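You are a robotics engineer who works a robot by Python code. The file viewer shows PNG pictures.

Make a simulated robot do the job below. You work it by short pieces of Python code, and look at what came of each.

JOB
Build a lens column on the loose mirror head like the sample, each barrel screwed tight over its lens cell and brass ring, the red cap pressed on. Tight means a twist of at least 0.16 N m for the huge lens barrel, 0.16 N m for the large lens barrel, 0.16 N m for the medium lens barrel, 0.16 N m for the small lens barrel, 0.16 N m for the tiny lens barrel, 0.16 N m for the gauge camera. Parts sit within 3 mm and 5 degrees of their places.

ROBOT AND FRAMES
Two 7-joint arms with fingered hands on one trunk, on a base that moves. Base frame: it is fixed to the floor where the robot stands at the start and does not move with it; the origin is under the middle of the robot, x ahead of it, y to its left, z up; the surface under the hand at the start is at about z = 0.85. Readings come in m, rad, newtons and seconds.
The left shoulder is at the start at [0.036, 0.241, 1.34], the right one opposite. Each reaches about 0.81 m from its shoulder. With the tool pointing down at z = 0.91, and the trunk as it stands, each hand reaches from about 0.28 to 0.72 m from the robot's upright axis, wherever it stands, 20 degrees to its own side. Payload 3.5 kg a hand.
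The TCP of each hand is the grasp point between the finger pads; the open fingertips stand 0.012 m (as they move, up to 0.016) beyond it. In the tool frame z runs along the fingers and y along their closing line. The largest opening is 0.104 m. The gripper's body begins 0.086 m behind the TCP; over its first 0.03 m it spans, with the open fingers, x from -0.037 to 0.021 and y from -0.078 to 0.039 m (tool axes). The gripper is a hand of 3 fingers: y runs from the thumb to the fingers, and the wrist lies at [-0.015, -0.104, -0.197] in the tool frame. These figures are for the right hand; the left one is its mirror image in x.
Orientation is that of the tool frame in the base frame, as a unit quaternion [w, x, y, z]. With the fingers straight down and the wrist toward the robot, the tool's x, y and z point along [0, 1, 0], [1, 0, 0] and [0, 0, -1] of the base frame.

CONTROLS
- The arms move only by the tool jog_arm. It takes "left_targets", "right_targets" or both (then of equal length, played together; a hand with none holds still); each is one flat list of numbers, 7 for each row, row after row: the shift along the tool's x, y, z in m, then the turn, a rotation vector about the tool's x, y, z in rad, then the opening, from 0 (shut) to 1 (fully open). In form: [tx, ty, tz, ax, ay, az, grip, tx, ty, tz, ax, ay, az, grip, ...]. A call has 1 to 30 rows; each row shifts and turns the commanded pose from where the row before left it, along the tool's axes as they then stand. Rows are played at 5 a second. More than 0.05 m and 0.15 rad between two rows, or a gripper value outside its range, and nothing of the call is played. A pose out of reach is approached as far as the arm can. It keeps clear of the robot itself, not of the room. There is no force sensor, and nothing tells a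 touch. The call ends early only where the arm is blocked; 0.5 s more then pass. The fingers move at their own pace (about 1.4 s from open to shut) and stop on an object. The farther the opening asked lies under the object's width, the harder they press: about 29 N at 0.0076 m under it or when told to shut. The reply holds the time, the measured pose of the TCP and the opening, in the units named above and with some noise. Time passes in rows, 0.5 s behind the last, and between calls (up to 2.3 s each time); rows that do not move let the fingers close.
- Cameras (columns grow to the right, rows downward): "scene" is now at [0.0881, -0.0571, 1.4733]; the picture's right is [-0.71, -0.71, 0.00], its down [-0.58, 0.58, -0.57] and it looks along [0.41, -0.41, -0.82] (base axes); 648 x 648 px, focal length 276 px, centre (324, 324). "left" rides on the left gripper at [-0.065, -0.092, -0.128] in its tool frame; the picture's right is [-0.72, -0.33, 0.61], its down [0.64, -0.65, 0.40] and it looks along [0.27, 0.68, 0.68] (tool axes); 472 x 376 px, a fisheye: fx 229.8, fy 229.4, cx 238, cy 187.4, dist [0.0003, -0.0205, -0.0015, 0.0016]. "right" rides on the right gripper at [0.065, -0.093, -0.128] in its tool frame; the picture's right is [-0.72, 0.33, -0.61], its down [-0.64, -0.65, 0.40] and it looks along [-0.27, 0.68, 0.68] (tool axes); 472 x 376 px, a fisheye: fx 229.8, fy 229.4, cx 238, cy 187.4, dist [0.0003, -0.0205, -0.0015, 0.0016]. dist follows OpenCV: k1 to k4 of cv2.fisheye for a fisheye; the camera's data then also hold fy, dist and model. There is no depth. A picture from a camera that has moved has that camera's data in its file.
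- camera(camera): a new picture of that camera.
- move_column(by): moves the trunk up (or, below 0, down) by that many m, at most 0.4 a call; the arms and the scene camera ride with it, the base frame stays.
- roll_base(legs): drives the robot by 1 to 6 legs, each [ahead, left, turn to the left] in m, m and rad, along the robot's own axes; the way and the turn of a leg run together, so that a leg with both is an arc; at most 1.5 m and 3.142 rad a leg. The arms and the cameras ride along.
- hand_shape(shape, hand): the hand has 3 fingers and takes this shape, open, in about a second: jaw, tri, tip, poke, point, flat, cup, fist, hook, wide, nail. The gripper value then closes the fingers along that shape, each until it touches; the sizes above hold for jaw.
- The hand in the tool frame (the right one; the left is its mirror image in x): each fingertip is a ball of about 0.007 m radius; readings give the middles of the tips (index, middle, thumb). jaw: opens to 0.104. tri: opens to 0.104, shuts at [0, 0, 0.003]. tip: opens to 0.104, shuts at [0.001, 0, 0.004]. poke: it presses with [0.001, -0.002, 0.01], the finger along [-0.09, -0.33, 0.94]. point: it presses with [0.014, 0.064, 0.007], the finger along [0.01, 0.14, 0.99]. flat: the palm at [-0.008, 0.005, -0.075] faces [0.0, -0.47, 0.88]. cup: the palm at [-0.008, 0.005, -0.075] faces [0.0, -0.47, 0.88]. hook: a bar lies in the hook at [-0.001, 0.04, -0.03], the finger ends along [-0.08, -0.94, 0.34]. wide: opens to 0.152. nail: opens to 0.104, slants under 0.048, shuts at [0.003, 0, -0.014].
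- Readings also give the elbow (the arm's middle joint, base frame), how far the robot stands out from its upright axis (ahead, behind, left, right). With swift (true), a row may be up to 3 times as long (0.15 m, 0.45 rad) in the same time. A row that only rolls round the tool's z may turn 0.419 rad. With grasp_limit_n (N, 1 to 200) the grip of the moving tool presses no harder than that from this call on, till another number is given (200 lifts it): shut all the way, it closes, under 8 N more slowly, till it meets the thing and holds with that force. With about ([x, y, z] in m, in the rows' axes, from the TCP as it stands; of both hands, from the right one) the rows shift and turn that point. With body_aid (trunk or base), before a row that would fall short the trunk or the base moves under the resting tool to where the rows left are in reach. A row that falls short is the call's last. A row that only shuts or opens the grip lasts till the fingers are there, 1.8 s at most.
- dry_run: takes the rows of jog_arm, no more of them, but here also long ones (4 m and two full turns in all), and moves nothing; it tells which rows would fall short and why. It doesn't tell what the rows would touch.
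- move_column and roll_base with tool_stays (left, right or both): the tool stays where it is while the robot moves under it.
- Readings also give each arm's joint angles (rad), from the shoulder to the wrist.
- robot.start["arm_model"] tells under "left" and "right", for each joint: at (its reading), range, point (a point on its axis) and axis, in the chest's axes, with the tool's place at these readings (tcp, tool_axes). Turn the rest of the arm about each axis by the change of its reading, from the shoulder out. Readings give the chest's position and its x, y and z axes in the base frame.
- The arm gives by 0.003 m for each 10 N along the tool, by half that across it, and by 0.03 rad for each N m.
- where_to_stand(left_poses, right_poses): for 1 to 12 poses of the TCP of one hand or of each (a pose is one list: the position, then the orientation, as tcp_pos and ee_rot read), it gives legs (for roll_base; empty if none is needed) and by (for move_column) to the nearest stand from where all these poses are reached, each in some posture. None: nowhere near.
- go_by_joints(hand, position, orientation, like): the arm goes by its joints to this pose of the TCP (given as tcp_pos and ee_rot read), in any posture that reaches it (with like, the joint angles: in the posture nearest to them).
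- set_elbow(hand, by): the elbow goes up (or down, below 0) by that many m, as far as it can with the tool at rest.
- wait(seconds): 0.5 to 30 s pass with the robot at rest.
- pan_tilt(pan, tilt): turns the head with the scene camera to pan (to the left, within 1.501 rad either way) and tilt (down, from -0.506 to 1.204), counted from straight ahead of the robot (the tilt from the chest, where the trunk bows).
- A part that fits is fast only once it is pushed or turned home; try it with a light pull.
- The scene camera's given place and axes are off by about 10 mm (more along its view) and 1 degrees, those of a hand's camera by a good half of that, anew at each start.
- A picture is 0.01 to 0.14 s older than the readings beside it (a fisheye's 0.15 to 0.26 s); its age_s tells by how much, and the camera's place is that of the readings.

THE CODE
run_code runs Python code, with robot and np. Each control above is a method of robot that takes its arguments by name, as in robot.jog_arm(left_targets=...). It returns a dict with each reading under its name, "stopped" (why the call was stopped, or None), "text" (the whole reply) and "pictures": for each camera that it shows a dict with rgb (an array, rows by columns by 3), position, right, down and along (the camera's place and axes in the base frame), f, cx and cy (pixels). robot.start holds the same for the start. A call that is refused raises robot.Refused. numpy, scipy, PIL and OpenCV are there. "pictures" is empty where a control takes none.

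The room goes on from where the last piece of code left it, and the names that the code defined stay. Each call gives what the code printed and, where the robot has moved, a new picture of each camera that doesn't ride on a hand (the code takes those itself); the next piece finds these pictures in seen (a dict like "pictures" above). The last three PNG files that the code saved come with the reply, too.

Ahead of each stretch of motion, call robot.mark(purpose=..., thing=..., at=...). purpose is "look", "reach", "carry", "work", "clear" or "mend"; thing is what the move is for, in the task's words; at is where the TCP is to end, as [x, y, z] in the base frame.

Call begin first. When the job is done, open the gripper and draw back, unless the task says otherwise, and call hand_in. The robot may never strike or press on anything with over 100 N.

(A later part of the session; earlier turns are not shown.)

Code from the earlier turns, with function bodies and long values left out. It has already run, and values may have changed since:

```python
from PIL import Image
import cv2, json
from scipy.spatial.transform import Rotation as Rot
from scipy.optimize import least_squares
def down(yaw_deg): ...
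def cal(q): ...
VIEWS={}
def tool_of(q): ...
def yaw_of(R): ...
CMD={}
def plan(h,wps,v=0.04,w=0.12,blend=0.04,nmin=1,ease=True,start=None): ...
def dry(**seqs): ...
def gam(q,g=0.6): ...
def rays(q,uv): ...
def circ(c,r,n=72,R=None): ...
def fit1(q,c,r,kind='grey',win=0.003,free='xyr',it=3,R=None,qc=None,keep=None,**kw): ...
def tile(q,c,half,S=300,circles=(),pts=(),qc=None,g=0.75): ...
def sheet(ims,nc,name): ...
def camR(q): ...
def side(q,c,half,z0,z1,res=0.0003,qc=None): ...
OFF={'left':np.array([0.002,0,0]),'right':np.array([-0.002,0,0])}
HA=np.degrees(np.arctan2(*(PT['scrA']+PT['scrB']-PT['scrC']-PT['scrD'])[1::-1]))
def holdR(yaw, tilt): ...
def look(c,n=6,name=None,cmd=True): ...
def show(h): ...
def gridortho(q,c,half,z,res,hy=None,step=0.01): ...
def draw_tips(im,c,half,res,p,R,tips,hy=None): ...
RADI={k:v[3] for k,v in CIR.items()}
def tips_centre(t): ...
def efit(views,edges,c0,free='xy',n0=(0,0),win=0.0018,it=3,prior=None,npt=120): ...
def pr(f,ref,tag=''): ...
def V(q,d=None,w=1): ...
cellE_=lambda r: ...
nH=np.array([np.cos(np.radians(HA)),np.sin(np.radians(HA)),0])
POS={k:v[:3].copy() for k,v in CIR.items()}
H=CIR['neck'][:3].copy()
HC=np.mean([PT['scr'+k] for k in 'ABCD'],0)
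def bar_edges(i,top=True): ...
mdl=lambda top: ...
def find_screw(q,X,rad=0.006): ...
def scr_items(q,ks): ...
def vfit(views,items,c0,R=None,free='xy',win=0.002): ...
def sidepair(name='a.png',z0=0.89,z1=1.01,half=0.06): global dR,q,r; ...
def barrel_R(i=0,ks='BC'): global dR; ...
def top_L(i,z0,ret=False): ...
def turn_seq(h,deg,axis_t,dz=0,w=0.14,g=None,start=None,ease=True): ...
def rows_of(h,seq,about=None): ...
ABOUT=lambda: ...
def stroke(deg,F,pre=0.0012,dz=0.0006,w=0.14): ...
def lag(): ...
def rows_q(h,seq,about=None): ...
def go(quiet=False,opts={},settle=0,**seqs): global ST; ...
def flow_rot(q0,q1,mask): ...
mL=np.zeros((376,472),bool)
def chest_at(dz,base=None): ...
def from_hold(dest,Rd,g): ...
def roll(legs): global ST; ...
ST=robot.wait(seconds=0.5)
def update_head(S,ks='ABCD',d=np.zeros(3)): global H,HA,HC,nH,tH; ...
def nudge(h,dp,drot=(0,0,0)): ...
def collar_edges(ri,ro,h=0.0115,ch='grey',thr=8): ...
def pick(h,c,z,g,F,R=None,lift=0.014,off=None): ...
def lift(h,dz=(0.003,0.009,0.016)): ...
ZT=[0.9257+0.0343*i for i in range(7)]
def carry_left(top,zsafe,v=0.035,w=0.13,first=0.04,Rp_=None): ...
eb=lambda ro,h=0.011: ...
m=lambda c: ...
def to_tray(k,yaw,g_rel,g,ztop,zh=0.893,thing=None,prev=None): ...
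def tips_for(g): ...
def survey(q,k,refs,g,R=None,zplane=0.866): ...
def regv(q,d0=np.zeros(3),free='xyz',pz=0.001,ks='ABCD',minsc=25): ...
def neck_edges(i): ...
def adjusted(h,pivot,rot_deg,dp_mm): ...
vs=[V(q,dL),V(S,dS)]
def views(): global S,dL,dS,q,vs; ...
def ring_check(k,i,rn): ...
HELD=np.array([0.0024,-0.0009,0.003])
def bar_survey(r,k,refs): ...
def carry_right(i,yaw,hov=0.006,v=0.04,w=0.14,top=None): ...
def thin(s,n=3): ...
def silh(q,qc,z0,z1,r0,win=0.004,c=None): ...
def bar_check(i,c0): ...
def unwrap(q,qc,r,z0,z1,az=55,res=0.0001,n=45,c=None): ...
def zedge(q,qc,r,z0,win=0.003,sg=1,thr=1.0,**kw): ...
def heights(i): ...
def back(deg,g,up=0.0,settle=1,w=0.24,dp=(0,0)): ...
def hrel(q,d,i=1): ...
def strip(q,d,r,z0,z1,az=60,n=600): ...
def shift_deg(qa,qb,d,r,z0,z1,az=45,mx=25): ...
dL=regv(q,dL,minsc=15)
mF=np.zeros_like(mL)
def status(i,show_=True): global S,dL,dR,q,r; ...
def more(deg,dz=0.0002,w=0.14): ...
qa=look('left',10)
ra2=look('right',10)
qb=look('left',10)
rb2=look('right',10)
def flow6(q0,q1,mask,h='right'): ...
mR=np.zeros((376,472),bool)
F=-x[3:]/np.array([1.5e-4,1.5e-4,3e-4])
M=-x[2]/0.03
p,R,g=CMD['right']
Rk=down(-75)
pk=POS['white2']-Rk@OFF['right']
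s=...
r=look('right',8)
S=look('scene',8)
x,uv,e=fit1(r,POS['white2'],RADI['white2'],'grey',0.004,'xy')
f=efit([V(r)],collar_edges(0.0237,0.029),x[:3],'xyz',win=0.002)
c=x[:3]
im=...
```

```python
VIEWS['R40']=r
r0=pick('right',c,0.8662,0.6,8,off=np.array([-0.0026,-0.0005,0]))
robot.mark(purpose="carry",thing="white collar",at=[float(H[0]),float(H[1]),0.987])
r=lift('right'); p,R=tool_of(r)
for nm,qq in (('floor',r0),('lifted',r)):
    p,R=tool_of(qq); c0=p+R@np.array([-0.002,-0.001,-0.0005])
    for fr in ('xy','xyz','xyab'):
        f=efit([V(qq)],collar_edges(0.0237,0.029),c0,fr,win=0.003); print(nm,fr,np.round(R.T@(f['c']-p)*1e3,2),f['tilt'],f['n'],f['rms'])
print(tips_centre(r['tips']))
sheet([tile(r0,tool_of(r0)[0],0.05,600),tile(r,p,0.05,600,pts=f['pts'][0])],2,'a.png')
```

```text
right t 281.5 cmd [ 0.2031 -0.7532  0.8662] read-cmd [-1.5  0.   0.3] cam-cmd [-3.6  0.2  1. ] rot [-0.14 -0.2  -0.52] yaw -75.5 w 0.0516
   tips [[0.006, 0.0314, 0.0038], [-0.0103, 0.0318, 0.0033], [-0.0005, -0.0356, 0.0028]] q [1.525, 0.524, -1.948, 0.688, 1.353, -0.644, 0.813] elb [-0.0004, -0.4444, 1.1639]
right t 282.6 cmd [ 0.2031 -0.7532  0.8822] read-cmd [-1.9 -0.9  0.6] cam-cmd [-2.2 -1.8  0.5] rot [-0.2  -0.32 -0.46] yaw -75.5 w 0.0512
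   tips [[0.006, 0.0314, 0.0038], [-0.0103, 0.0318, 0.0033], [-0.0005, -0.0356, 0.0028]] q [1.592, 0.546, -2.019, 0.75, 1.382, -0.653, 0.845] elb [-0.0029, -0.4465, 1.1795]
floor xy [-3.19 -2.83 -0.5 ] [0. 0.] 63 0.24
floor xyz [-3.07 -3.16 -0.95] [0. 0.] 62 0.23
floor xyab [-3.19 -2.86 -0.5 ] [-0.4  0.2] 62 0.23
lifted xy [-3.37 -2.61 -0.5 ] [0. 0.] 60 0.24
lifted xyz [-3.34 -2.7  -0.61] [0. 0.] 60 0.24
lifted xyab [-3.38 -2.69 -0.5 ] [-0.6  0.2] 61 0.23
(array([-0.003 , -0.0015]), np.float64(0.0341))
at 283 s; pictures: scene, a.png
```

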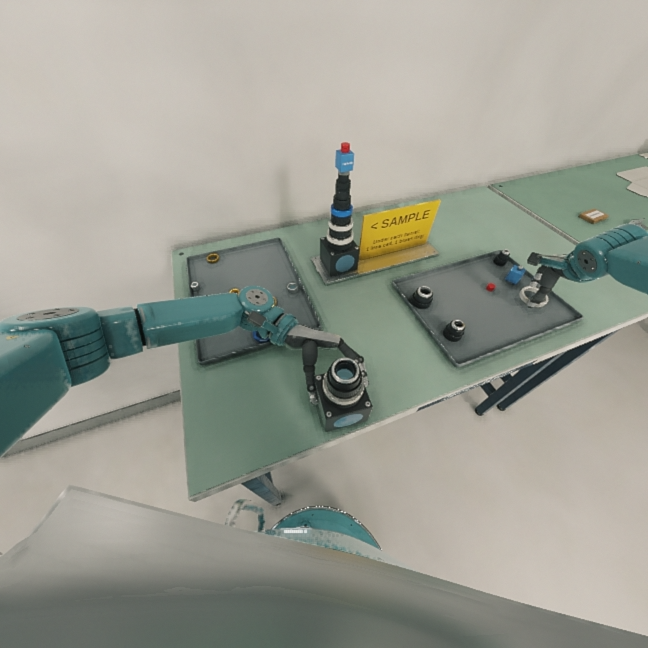

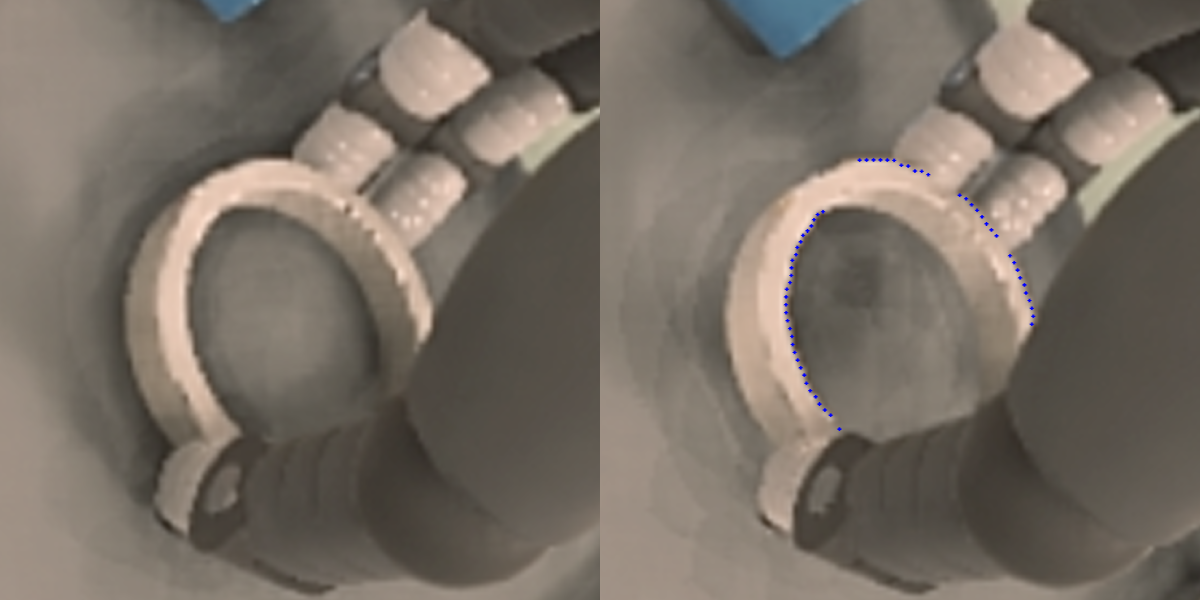

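```python
HW=np.array([-0.0033,-0.0026,-0.0005])
p,R,g=CMD['right']; Re=down(-60); e=np.array([H[0]-0.0007,H[1]+0.003,ZT[2]+0.011+0.0005])-Re@HW; zs=1.03
dd=np.r_[(p-e)[:2]/np.linalg.norm((p-e)[:2]),0]
s=[(p+[0,0,0.004],R,g)]+plan('right',[(p+[0,0.01,0.05],None,None),(np.r_[((p+e)/2)[:2],zs-0.02],down(-68),None),(np.r_[e[:2],zs]+0.05*dd,Re,None),(np.r_[e[:2],zs],Re,None),(e,Re,None)],v=0.035,blend=0.02,start=[p+[0,0,0.004],R,g])
dry(right=s)
go(right=s,settle=3)
r=look('right',8); q=look('left',8); S=look('scene',6)
dL=regv(q,dL,minsc=15); dR=regv(r,minsc=40)
p,R,g=CMD['right']; T=np.array([H[0],H[1],ZT[2]])
f=efit([V(r,dR)],collar_edges(0.0237,0.029),p+R@HW-dR,'xy',win=.002); pr(f,T,'collar top R'); print('in tool',np.round(R.T@(f['c']+dR-p)*1e3,1))
fb=efit([V(r,dR)],eb(0.029),f['c'],'xy',win=.002); pr(fb,T,'collar foot R')
fn=efit([V(r,dR)],bar_edges(1)[:1],T,'xy',win=.002); pr(fn,T,'neck R')
qc=V(q,dL)[1]
print('collar',silh(q,qc,f['c'][2]-0.009,f['c'][2]-0.002,0.0295,0.003),'body',silh(q,qc,ZT[2]-0.016,ZT[2]-0.008,0.0233,0.003))
sheet([tile(r,T,0.06,750,circles=[circ(f['c'],0.029,40),circ(fn['c'],0.01685,40)],qc=V(r,dR)[1]),side(q,H,0.06,0.92,1.04,0.00016,qc=qc)],2,'a.png')
```

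```text
21 rows: every row is in reach
right t 287.5 cmd [ 0.334  -0.2288  1.0053] read-cmd [-1.3 -0.3 -0.3] cam-cmd [-0.9 -0.6  0.4] rot [-0.06  0.11 -0.64] yaw -60.6 w 0.0512
   tips [[0.006, 0.0314, 0.0038], [-0.0103, 0.0318, 0.0033], [0.0005, -0.035, 0.0033]] q [2.016, 0.0, -1.827, 2.192, 1.204, -1.604, 2.316] elb [0.1436, -0.3735, 1.3066]
left reg [ 1.36 -1.24  0.14] 0.29 {'A': (24, 38), 'B': (17, 43), 'C': (0, 2), 'D': (14, 27)}
right reg [0.25 2.33 1.32] 0.16 {'A': (24, 84), 'B': (5, 9), 'C': (0, 6), 'D': (24, 81)}
collar top R [-0.46  1.44 10.22] tilt [0. 0.] bias 0.0 dr 0.0 n 46 rms 0.26
in tool [-2.5 -3.  -0.5]
collar foot R [-0.29  0.32 10.22] tilt [0. 0.] bias 0.0 dr 0.0 n 34 rms 0.22
neck R [ 0.17 -0.45  0.  ] tilt [0. 0.] bias 0.0 dr 0.0 n 86 rms 0.33
collar (np.float64(1.35), np.float64(29.42), array([-0.3 ,  0.96])) body (np.float64(-0.38), np.float64(23.52), array([-0.3 ,  0.96]))
at 288 s; pictures: scene, a.png
```

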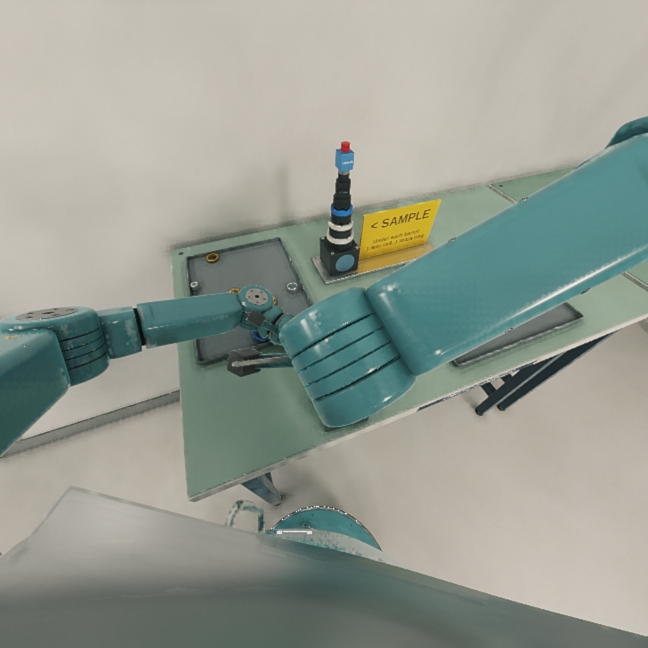

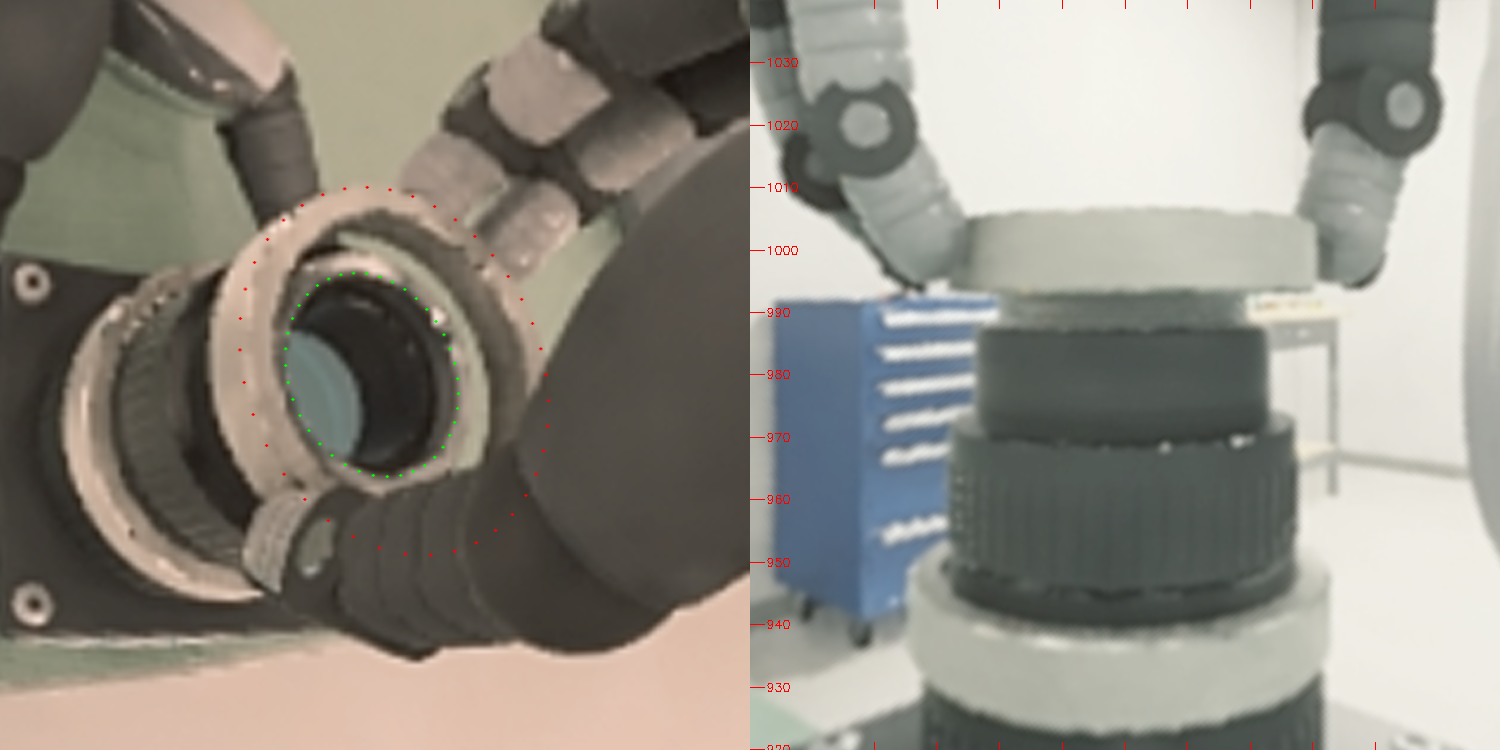

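```python
p,R,g=CMD['right']; p1=p+np.array([0.00055,-0.0016,0])
go(right=[(p1-[0,0,z],R,0.0) for z in (0.001,0.003,0.005,0.008,0.012,0.016,0.0185)],settle=2)
r=look('right',8); q=look('left',8); dL=regv(q,dL,minsc=15); qc=V(q,dL)[1]
print('collar foot',zedge(q,qc,0.029,ZT[2]-0.0195,0.004,1),ZT[2]-0.0192)
Image.fromarray(side(q,H,0.06,0.92,1.04,0.00016,qc=qc)).save('a.png')
```

```text
right t 289.5 cmd [ 0.3346 -0.2304  0.9868] read-cmd [ 0.5 -1.1  0.4] cam-cmd [ 0.4 -1.4  0.4] rot [-0.   -0.04 -0.66] yaw -60.7 w 0.0512
   tips [[0.006, 0.0314, 0.0038], [-0.0103, 0.0318, 0.0033], [0.0005, -0.035, 0.0033]] q [1.979, -0.012, -1.873, 2.183, 1.152, -1.592, 2.335] elb [0.1452, -0.3731, 1.2903]
left reg [ 0.55 -1.49 -0.41] 0.14 {'A': (24, 39), 'B': (18, 45), 'C': (0, 2), 'D': (13, 24)}
collar foot (np.float64(0.9754439024390238), 41, np.float64(0.17)) 0.9751
at 290 s; pictures: scene, a.png
```

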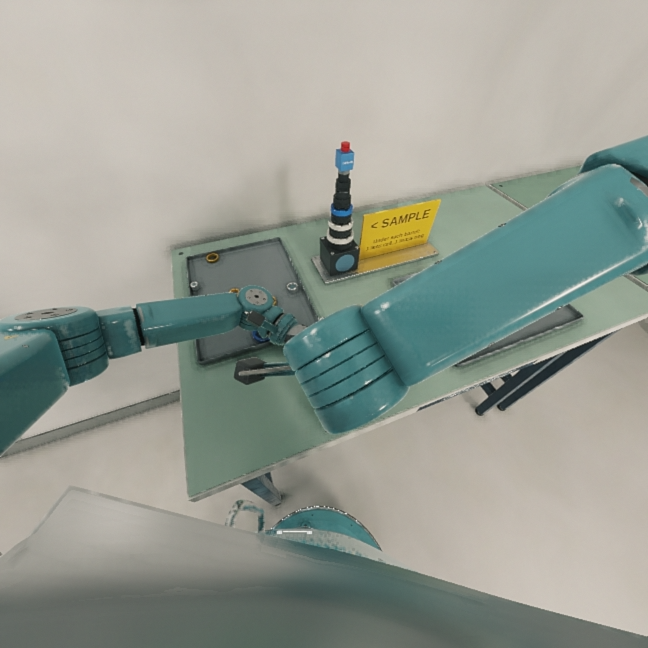

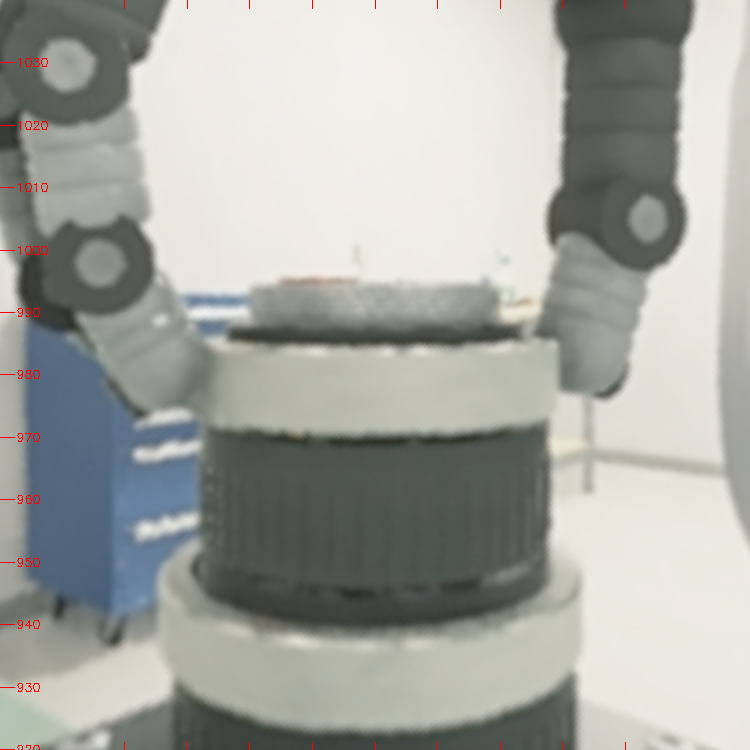

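```python
def from_hold2(k,yaw,g,zh=0.893):
    p,R,_=CMD['left']; Rk=down(yaw); pk=POS[k]-Rk@OFF['left']
    return plan('left',[(p-0.055*R[:,2],R,1.0),(np.array([HC[0],HC[1],0.95])+0.14*nH,holdR(HA-80,55),0.9),([pk[0],pk[1],zh+0.025],Rk,g),([pk[0],pk[1],zh],Rk,g)],v=0.035,w=0.13,blend=0.025,start=[p,R,1.0])
def right_to(k,yaw,g,g0,zc,zh=0.912):
    p,R,_=CMD['right']; Rk=down(yaw); pk=POS[k]-Rk@OFF['right']; dd=np.r_[(pk-p)[:2]/np.linalg.norm((pk-p)[:2]),0]; y0=yaw_of(R)
    return plan('right',[([p[0],p[1],zc],None,None),(np.r_[p[:2],zc+0.004]+0.08*dd,down(y0+0.25*(yaw-y0)),None),([pk[0],pk[1],zh+0.035],Rk,g),([pk[0],pk[1],zh],Rk,g)],v=0.035,blend=0.02,start=[p,R,g0])
sR=right_to('barC',-25,0.53,0.68,ZT[2]+0.03); sL=from_hold2('cellC',-45,0.43)
dry(left=sL,right=sR)
robot.mark(purpose="clear",thing="white collar and mirror head",at=[float(v) for v in CMD['right'][0]])
go(right=[(CMD['right'][0],CMD['right'][1],0.68)],left=[(CMD['left'][0],CMD['left'][1],1.0)],quiet=True)
robot.mark(purpose="reach",thing="medium lens cell",at=[float(POS['cellC'][0]),float(POS['cellC'][1]),0.869])
go(left=sL,right=sR,settle=3)
q=look('left',6); S=look('scene',8); update_head(S,'ACD')
c,d=survey(q,'cellC',['ringE','ringC'],0.43)
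```

```text
18 rows: every row is in reach
left t 299.0 cmd [ 0.7123 -0.1838  0.893 ] read-cmd [ 1.1 -2.1 -1.2] cam-cmd [-0.1 -1.5 -1.3] rot [-0.24 -0.05 -0.16] yaw -45.2 w 0.0464
   tips [[-0.0055, 0.0305, 0.0037], [0.0106, 0.0296, 0.0031], [0.0001, -0.0304, 0.0032]] q [1.503, 1.162, -1.778, 1.824, 0.757, -0.881, 1.199] elb [0.644, 0.1624, 1.1875]
right t 299.0 cmd [ 0.3811 -0.5581  0.912 ] read-cmd [-3.3 -0.8  1.1] cam-cmd [-2.8 -0.5  0.4] rot [ 0.05 -0.06 -0.51] yaw -25.5 w 0.0552
   tips [[0.0066, 0.0348, 0.0043], [-0.0114, 0.0344, 0.0039], [-0.0001, -0.0349, 0.0027]] q [1.703, 0.44, -2.011, 1.222, 1.48, -0.553, 0.412] elb [0.0296, -0.443, 1.2146]
head [ 0.3307 -0.2311  0.9215] yaw -28.0 ['A', 'C', 'D'] res 0.17
reg [0.4 1.5 0.2] 0.2 part [ 0.  -0.1 -0. ]
at 299 s; pictures: scene, a.png
```

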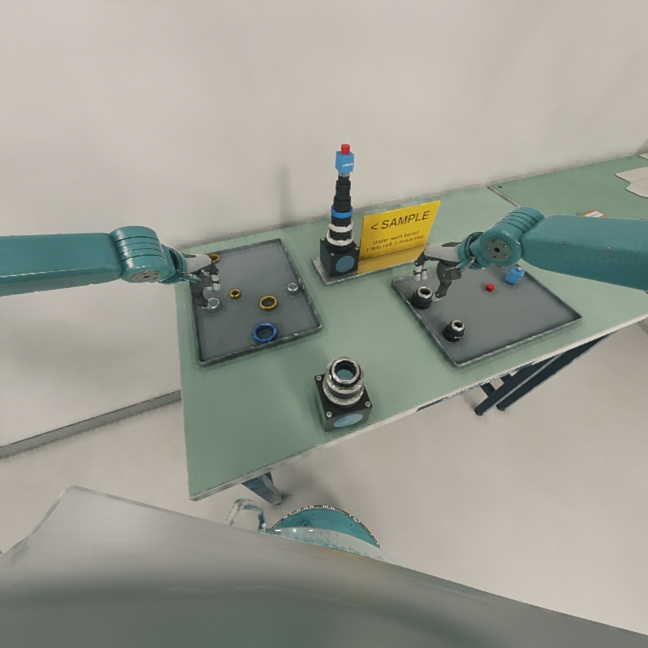

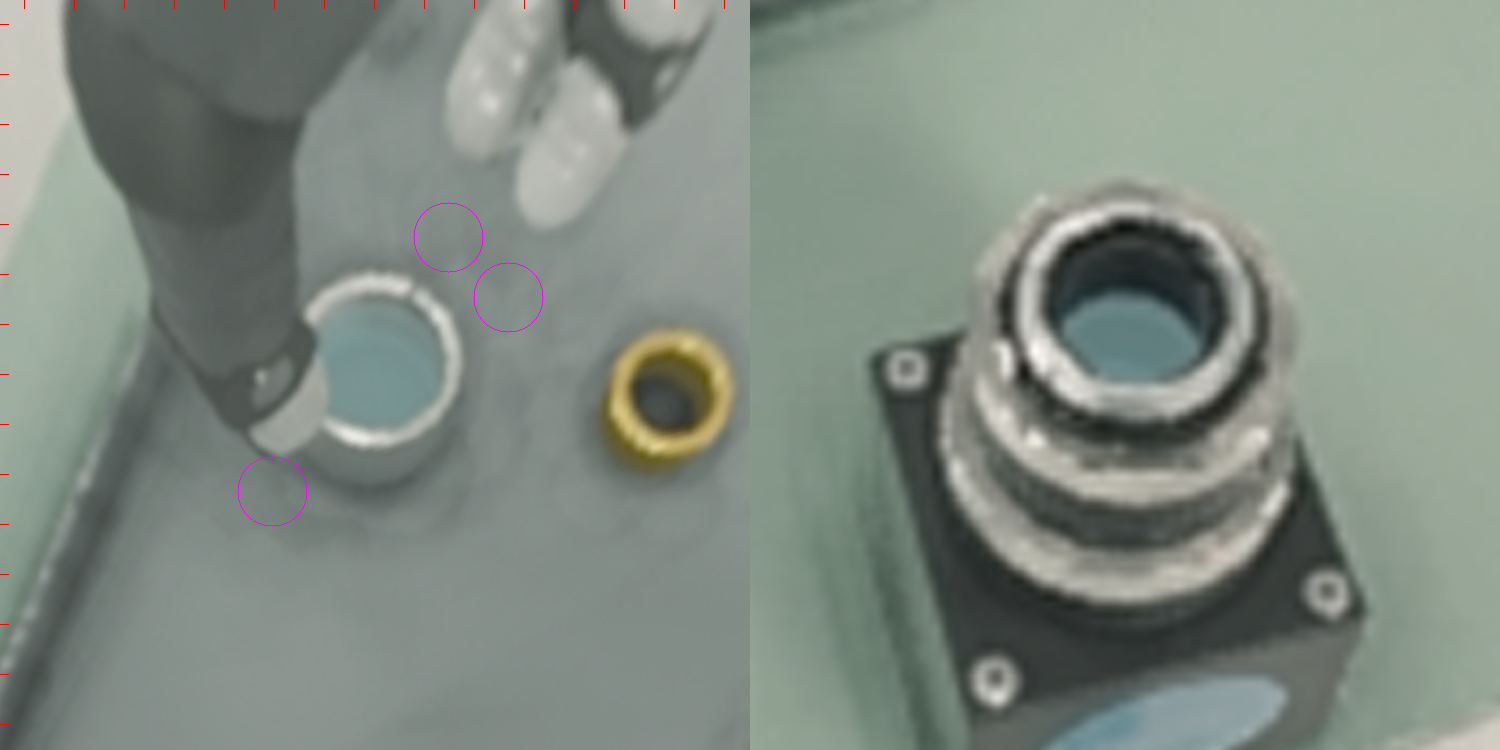

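```python
def pick_cell(k,c,d,g,F=10,off=None):
    global HELD
    q0=pick('left',c,0.8693+d[2],g,F,off=off); p,R=tool_of(q0)
    f=efit([V(q0)],cellE_(RADI[k]),p+R@np.array([0.002,-0.001,-0.0004]),'xy',win=0.003); HELD=R.T@(f['c']-p); print('HELD',np.round(HELD*1e3,1),f['n'],f['rms'],tips_centre(q0['tips']))
    Image.fromarray(tile(q0,p,0.04,500,pts=f['pts'][0])).save('b.png'); return q0,f
def cell_check(k,i):
    T=np.array([H[0],H[1],ZT[i]]); p,R=tool_of(q); ro=RADI[k]+0.00125
    fn=efit(vs,neck_edges(i),T,'xyz',win=0.0015); pr(fn,T,'neck')
    fc=efit(vs,cellE_(RADI[k]),p+R@HELD-dL,'xyz',win=0.002); pr(fc,T,'cell top')
    f2=efit(vs,cellE_(RADI[k]),fc['c'],'xyzab',win=0.0015); pr(f2,T,'cell tilt'); print('  -> foot',np.round((f2['c']-0.0135*np.r_[f2['nrm'],1]-T)*1e3,2))
    try:
        fb=efit(vs,[(ro,-0.0135,-1,70,'down','grey',8)],fc['c'],'xy',win=0.0015); pr(fb,T,'cell foot')
    except Exception as e: print('no foot')
    print('in tool',np.round(R.T@(fc['c']+dL-p)*1e3,1))
    sheet([tile(v[0],T+[0,0,.006],0.035,700,circles=[circ(fn['c'],ro+0.0005,40),circ(fn['c']-[0,0,.005],ro+0.0038,40),circ(fc['c'],RADI[k],40),circ(fc['c']-[0,0,.0135],ro,40)],qc=v[1]) for v in vs],2,'a.png'); return fc,fn
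q0,f=pick_cell('cellC',c,d,0.43)
assert f['n']>40 and np.abs(HELD[:2]-[0.002,-0.001]).max()<0.003
robot.mark(purpose="carry",thing="medium lens cell",at=[float(H[0]),float(H[1]),1.005])
s=carry_left([H[0],H[1]+0.0005,ZT[2]+0.0175],ZT[2]+0.036)
go(left=s,settle=3); views(); fc,fn=cell_check('cellC',2)
```

```text
left t 301.9 cmd [ 0.7126 -0.1824  0.8695] read-cmd [1.3 0.3 0.4] cam-cmd [-0.  -0.9 -0.8] rot [-0.28 -0.06 -0.19] yaw -45.2 w 0.0285
   tips [[-0.0061, 0.019, 0.0039], [0.0118, 0.0183, 0.0033], [-0.0002, -0.0227, 0.0015]] q [1.447, 1.145, -1.782, 1.791, 0.703, -0.838, 1.236] elb [0.6454, 0.1594, 1.1799]
HELD [ 1.3  0.  -0.4] 83 0.23 (array([ 0.0021, -0.0011]), np.float64(0.0217))
left t 306.7 cmd [ 0.3303 -0.2293  1.0114] read-cmd [ 0.   2.3 -0.4] cam-cmd [-0.3  2.4 -1.1] rot [-0.12 -0.06 -0.03] yaw -160.0 w 0.0273
   tips [[-0.006, 0.0192, 0.0034], [0.0104, 0.0185, 0.0034], [-0.0001, -0.0219, 0.0018]] q [1.689, 0.63, -1.616, 2.087, 1.826, -0.937, -0.473] elb [0.6219, 0.0017, 1.2153]
left reg [ 0.61 -1.03  0.84] 0.14 {'A': (24, 63), 'B': (8, 12), 'C': (0, 2), 'D': (24, 58)}
scene reg [-0.05 -0.03  0.  ] 0.11 {'A': (24, 40), 'B': (16, 13), 'C': (24, 51), 'D': (24, 59)}
neck [-0.23  0.5   1.  ] tilt [0. 0.] bias 0.0 dr 0.0 n 66 rms 0.3
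cell top [-0.84  1.75 16.37] tilt [0. 0.] bias 0.0 dr 0.0 n 96 rms 0.37
cell tilt [-1.22  1.7  16.11] tilt [-4.5  4.2] bias 0.0 dr 0.0 n 107 rms 0.3
  -> foot [-0.17  0.71  2.61]
cell foot [-1.16  0.8  16.37] tilt [0. 0.] bias 0.0 dr 0.0 n 50 rms 0.25
in tool [ 1.1  0.1 -0.1]
at 307 s; pictures: scene, b.png, a.png
```

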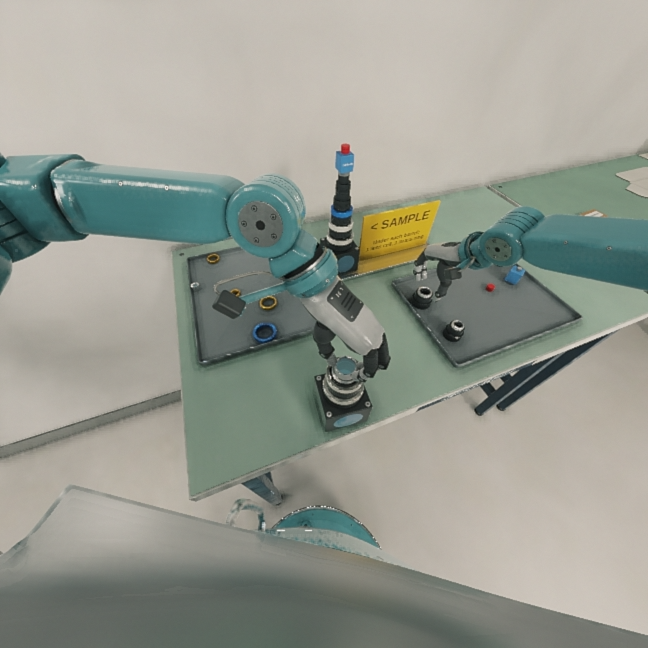

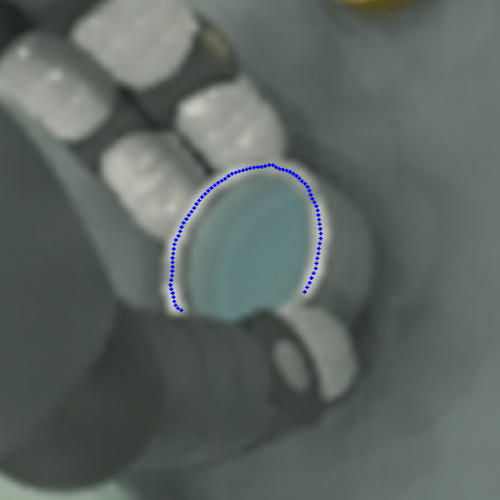

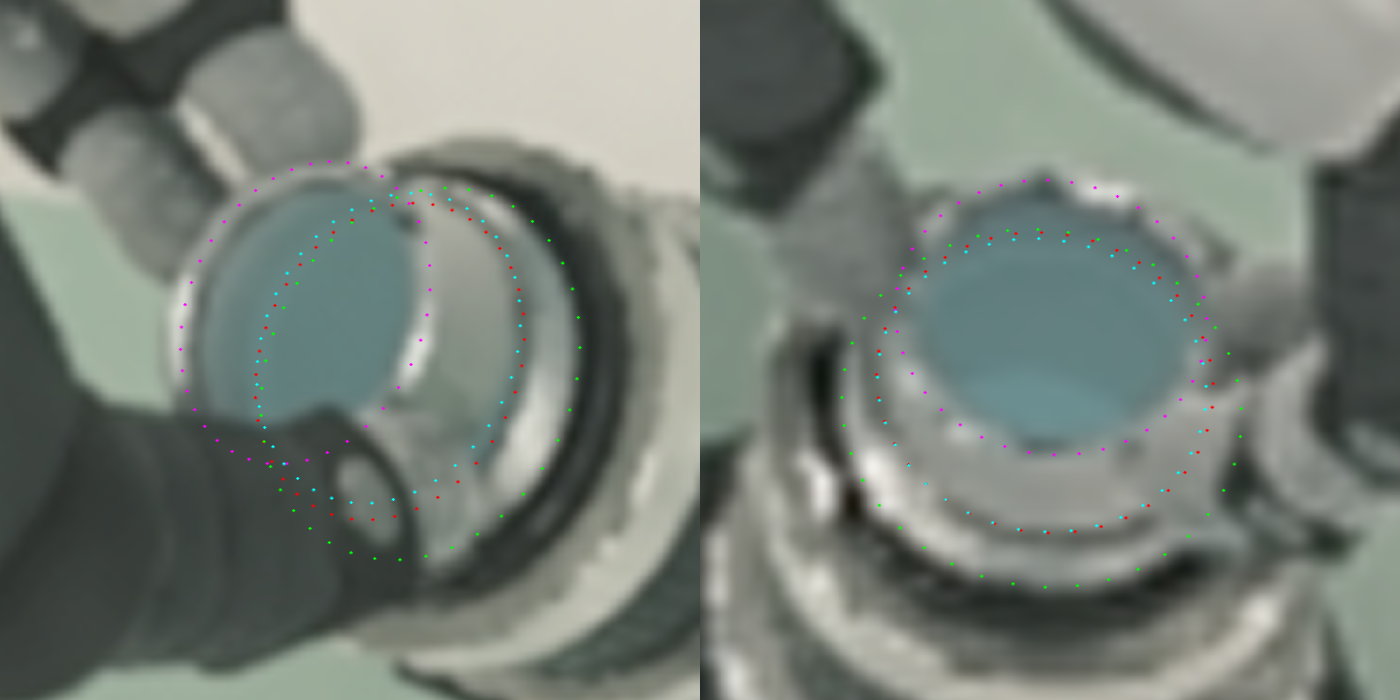

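```python
for nm,qq in (('floor',q0),('now',q)):
    p,R=tool_of(qq); c0=p+R@HELD
    f=efit([V(qq)],cellE_(RADI['cellC']),c0,'xyab',win=0.0015); n=np.r_[f['nrm'],0]; print(nm,np.round(R.T@(f['c']-p)*1e3,2),'tilt base',f['tilt'],'tool',np.round(np.degrees(R.T@n),1),f['n'],f['rms'])
for v,nm in zip(vs,'LS'):
    pr(efit([v],neck_edges(2)[1:],T,'xy',win=0.0015),T,'neck foot '+nm)
    pr(efit([v],eb(0.029),T-[0,0,.0087],'xy',win=0.0015),T,'collar '+nm)
sheet([tile(q0,tool_of(q0)[0]-[0,0,.005],0.03,700),tile(q,tool_of(q)[0]-[0,0,.005],0.03,700)],2,'a.png')
```

```text
floor [ 1.29  0.28 -0.4 ] tilt base [ 0.1 -2.7] tool [-1.8  2.  -0. ] 87 0.16
now [ 1.27 -0.23 -0.4 ] tilt base [-2.3  2.2] tool [-2.9  1.4  0. ] 58 0.25
neck foot L [ 0.15 -0.75  0.  ] tilt [0. 0.] bias 0.0 dr 0.0 n 37 rms 0.2
collar L [ 0.5 -0.8 -8.7] tilt [0. 0.] bias 0.0 dr 0.0 n 43 rms 0.19
neck foot S [0.15 0.08 0.  ] tilt [0. 0.] bias 0.0 dr 0.0 n 38 rms 0.19
collar S [ 0.19 -0.27 -8.7 ] tilt [0. 0.] bias 0.0 dr 0.0 n 49 rms 0.1
at 307 s; pictures: a.png
```

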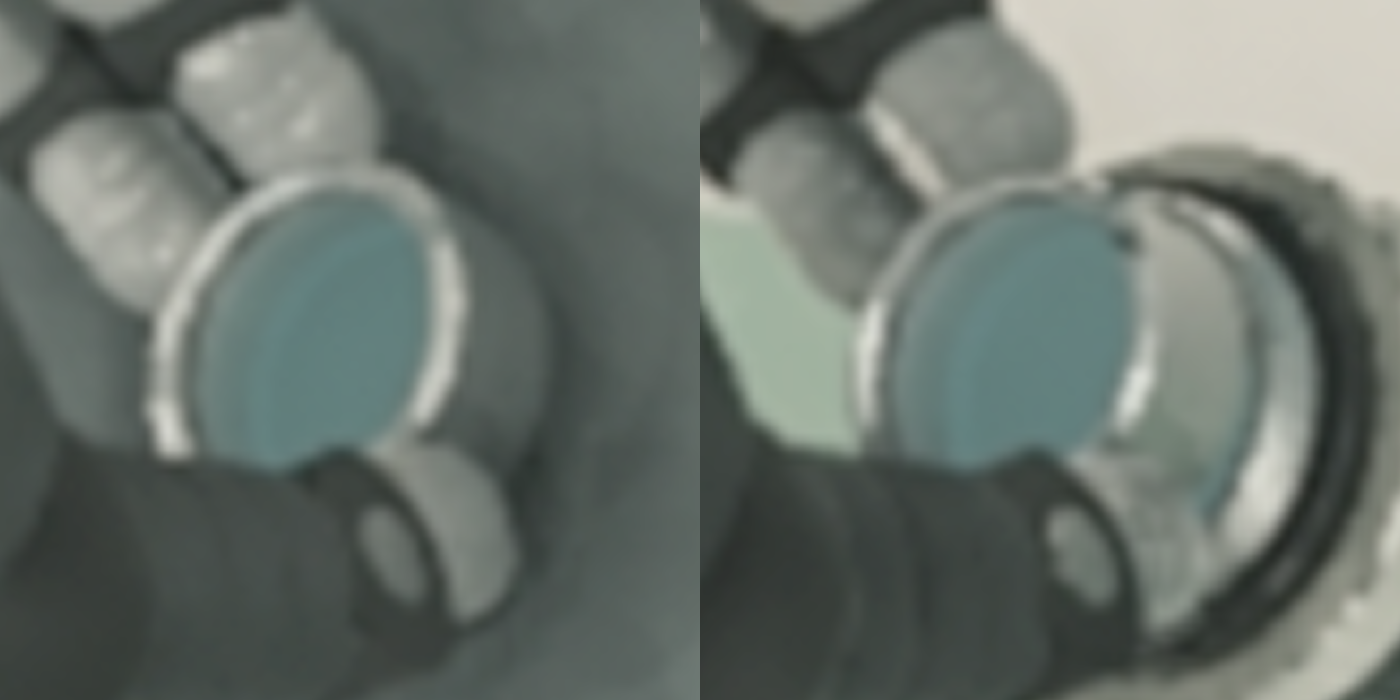

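```python
p1,R1=adjusted('left',fc['c']+dL-[0,0,0.0135],(0.8,0.0),(1.0,-1.35,-1.4))
go(left=[(p1,R1,0.0)],settle=2); views(); fc,fn=cell_check('cellC',2)
```

```text
left t 307.4 cmd [ 0.3313 -0.2309  1.01  ] read-cmd [ 0.9  1.8 -0.9] cam-cmd [ 1.1  2.3 -0.9] rot [-0.24 -0.05 -0.08] yaw -160.1 w 0.0263
   tips [[-0.006, 0.0192, 0.0034], [0.0107, 0.018, 0.0036], [-0.0001, -0.0219, 0.0018]] q [1.686, 0.623, -1.614, 2.068, 1.841, -0.949, -0.489] elb [0.6196, 0.0008, 1.2175]
left reg [-0.21 -0.76  1.13] 0.19 {'A': (24, 66), 'B': (7, 18), 'C': (0, 6), 'D': (24, 59)}
scene reg [-0.13 -0.02  0.  ] 0.12 {'A': (24, 46), 'B': (15, 15), 'C': (24, 52), 'D': (24, 61)}
neck [-0.25  0.13  0.25] tilt [0. 0.] bias 0.0 dr 0.0 n 94 rms 0.37
cell top [ 1.79  0.4  15.13] tilt [0. 0.] bias 0.0 dr 0.0 n 130 rms 0.3
cell tilt [ 1.66  0.74 15.37] tilt [-2.1  2.4] bias 0.0 dr 0.0 n 134 rms 0.23
  -> foot [2.16 0.16 1.87]
cell foot [ 0.29 -0.47 15.13] tilt [0. 0.] bias 0.0 dr 0.0 n 49 rms 0.25
in tool [ 0.9 -0.8 -0.6]
at 307 s; pictures: scene, a.png
```

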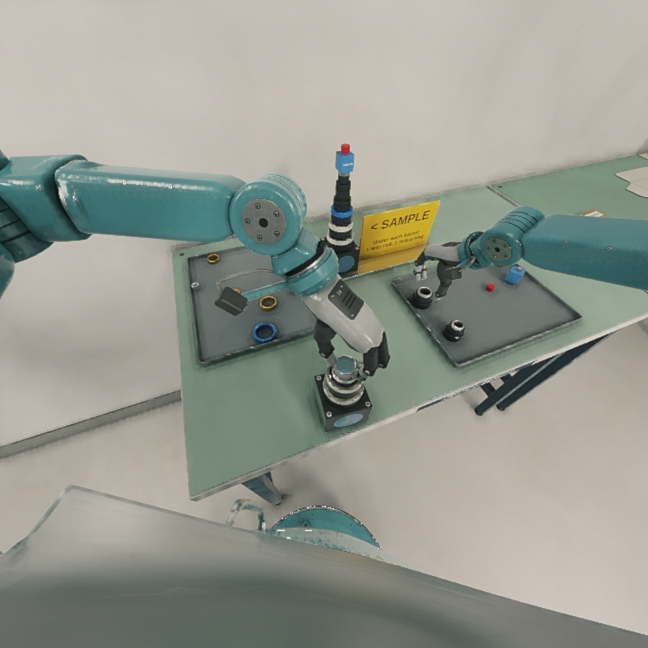

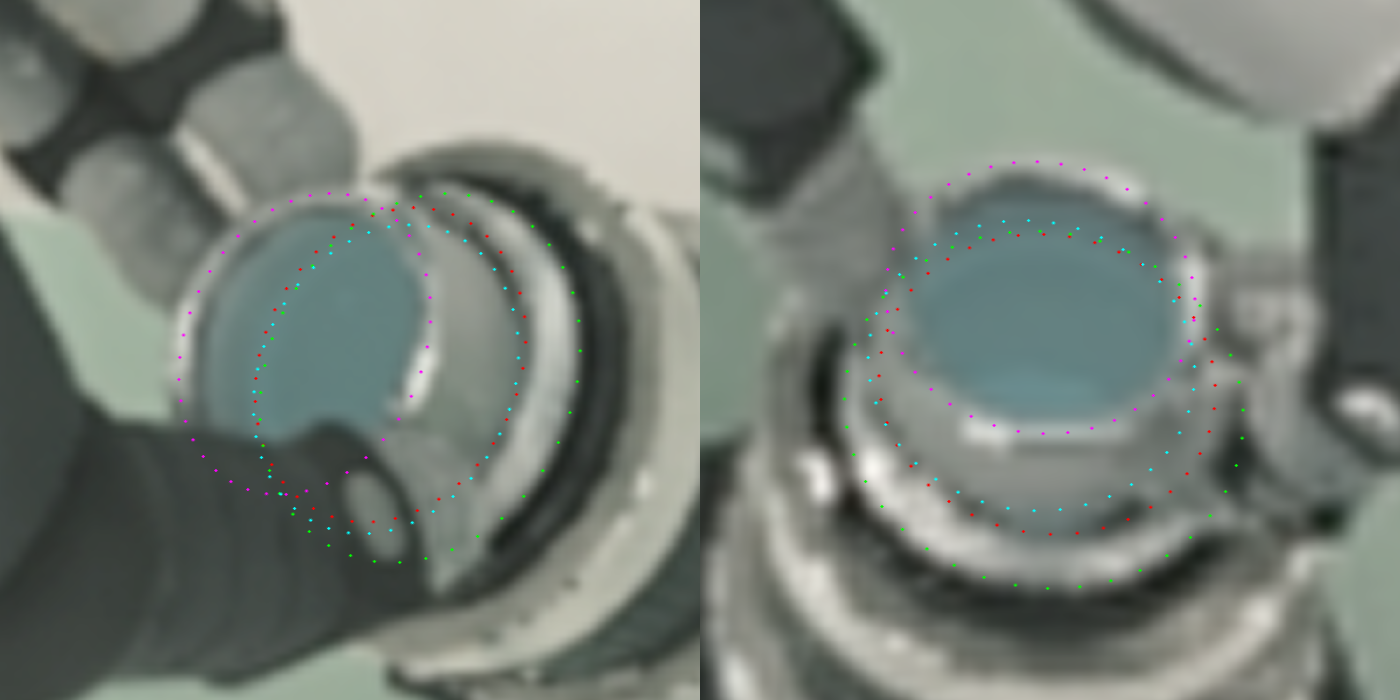

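```python
views(); fc,fn=cell_check('cellC',2)
for v,nm in zip(vs,'LS'):
    pr(efit([v],neck_edges(2)[1:],T,'xy',win=0.0015),T,'neck foot '+nm)
    pr(efit([v],cellE_(RADI['cellC']),fc['c'],'xy',win=0.0015),T,'cell top '+nm)
sheet([tile(v[0],T+[0,0,.006],0.03,800,qc=v[1],g=1.0) for v in vs],2,'b.png')
```

```text
left reg [-0.21 -0.76  1.12] 0.19 {'A': (24, 65), 'B': (7, 18), 'C': (0, 5), 'D': (24, 58)}
scene reg [-0.13 -0.02  0.  ] 0.12 {'A': (24, 46), 'B': (15, 15), 'C': (24, 52), 'D': (24, 61)}
neck [-0.25  0.12  0.24] tilt [0. 0.] bias 0.0 dr 0.0 n 96 rms 0.38
cell top [ 1.78  0.46 15.18] tilt [0. 0.] bias 0.0 dr 0.0 n 129 rms 0.29
cell tilt [ 1.66  0.74 15.37] tilt [-2.1  2.5] bias 0.0 dr 0.0 n 135 rms 0.23
  -> foot [2.16 0.16 1.87]
cell foot [ 0.23 -0.48 15.18] tilt [0. 0.] bias 0.0 dr 0.0 n 48 rms 0.24
in tool [ 0.9 -0.8 -0.6]
neck foot L [ 0.14 -0.56  0.  ] tilt [0. 0.] bias 0.0 dr 0.0 n 32 rms 0.16
cell top L [ 1.77  0.88 15.18] tilt [0. 0.] bias 0.0 dr 0.0 n 60 rms 0.38
neck foot S [0.21 0.07 0.  ] tilt [0. 0.] bias 0.0 dr 0.0 n 40 rms 0.16
cell top S [ 1.95  0.34 15.18] tilt [0. 0.] bias 0.0 dr 0.0 n 72 rms 0.26
at 307 s; pictures: a.png, b.png
```

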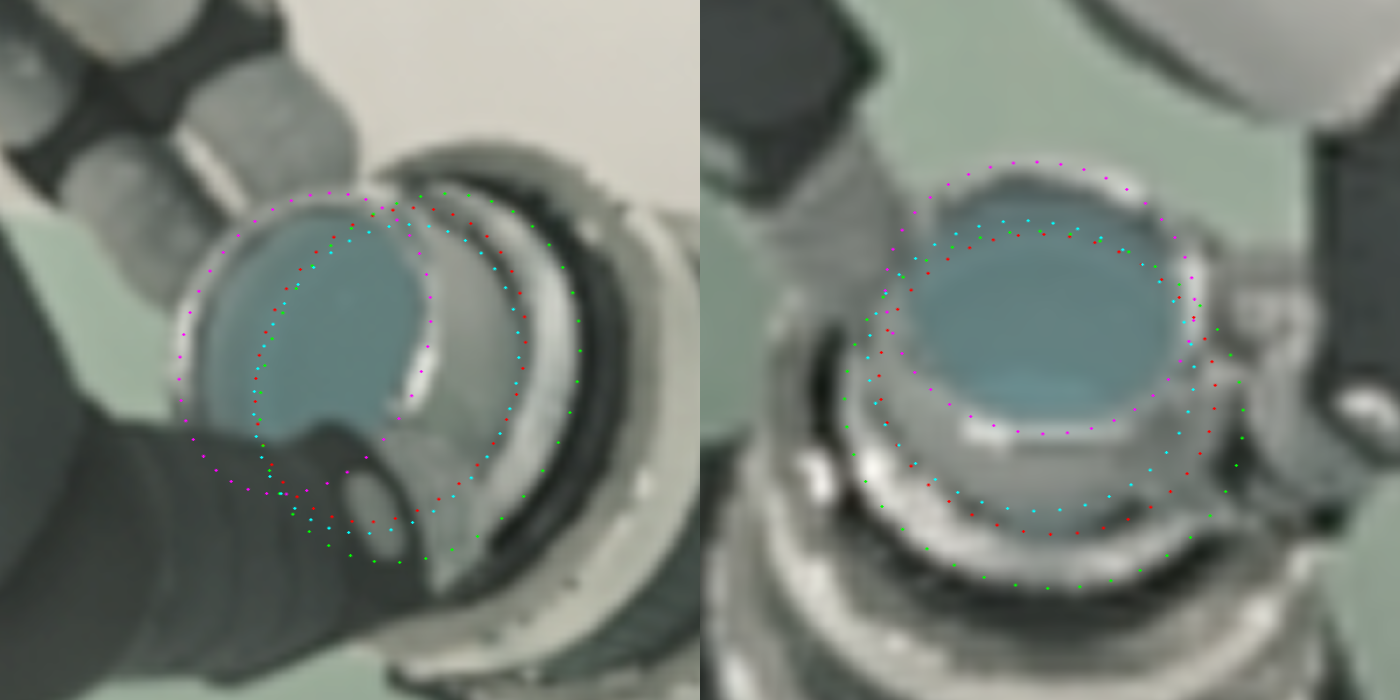

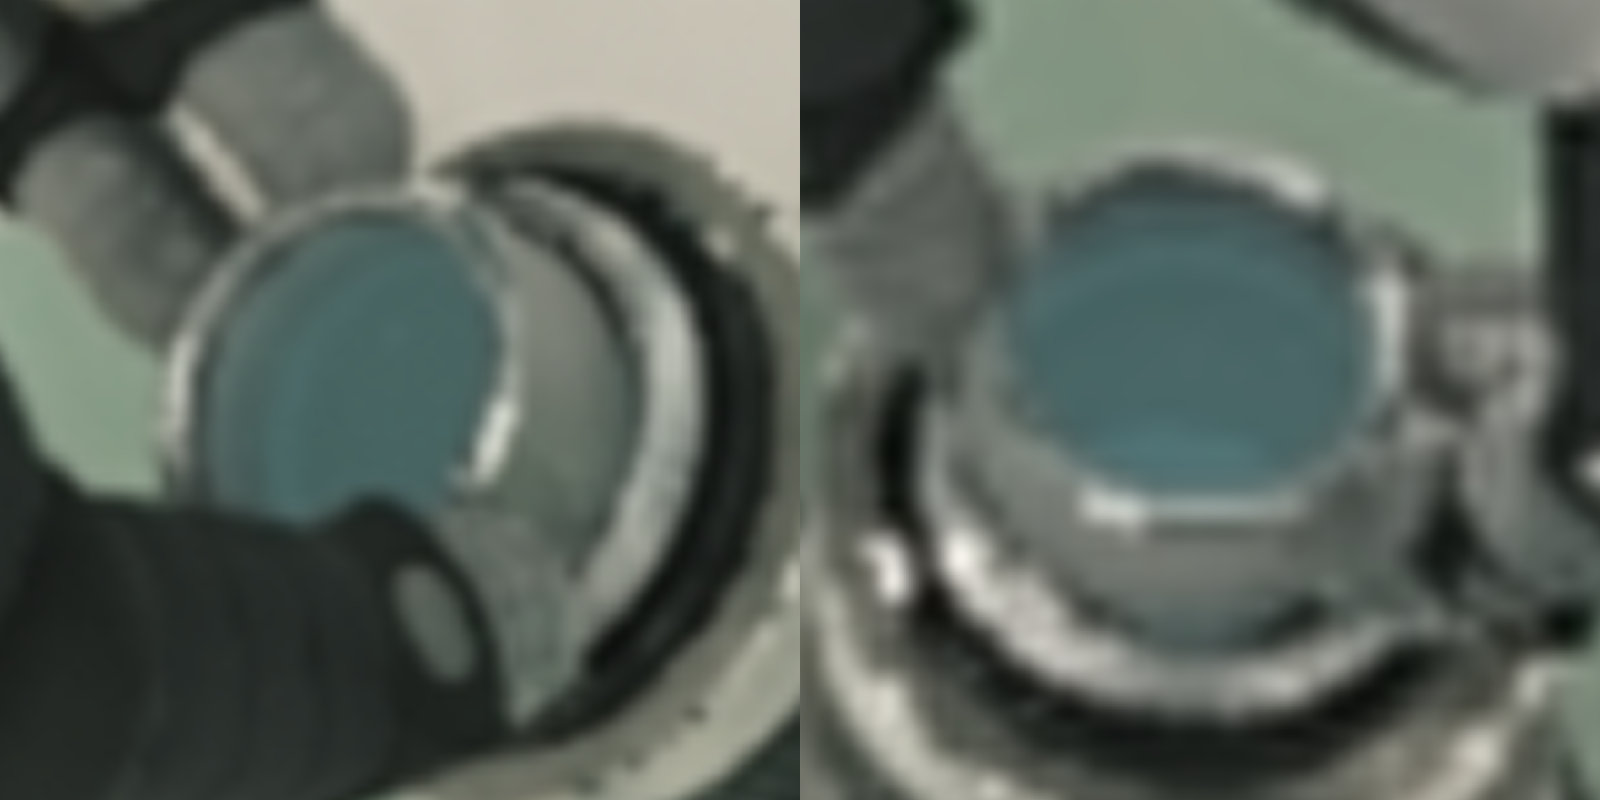

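```python
p,R,g=CMD['left']; p1=p+np.array([-0.0012,-0.0005,-0.0003])
go(left=[(p1,R,0.0),(p1-[0,0,0.0006],R,0.0)],settle=3); views(); fc,fn=cell_check('cellC',2)
```

```text
left t 308.5 cmd [ 0.3301 -0.2314  1.0091] read-cmd [-1.3  1.6  0.8] cam-cmd [0.1 0.3 1.2] rot [-0.4   0.05 -0.02] yaw -160.0 w 0.0263
   tips [[-0.006, 0.0192, 0.0034], [0.0107, 0.018, 0.0036], [-0.001, -0.0218, 0.0033]] q [1.712, 0.616, -1.635, 2.066, 1.855, -0.934, -0.489] elb [0.6174, -0.0025, 1.224]
left reg [-0.02  0.43  0.38] 0.09 {'A': (24, 63), 'B': (8, 19), 'C': (3, -3), 'D': (24, 59)}
scene reg [-0.06 -0.1   0.  ] 0.12 {'A': (24, 49), 'B': (11, 10), 'C': (24, 49), 'D': (24, 67)}
neck [-0.29  0.06  0.51] tilt [0. 0.] bias 0.0 dr 0.0 n 97 rms 0.3
cell top [ 0.15 -1.09 14.88] tilt [0. 0.] bias 0.0 dr 0.0 n 116 rms 0.33
cell tilt [ 0.11 -1.2  14.7 ] tilt [-1.   2.5] bias 0.0 dr 0.0 n 128 rms 0.29
  -> foot [ 0.35 -1.8   1.2 ]
cell foot [-0.35 -1.53 14.88] tilt [0. 0.] bias 0.0 dr 0.0 n 42 rms 0.24
in tool [ 0.6 -0.6 -0.5]
at 309 s; pictures: scene, a.png
```

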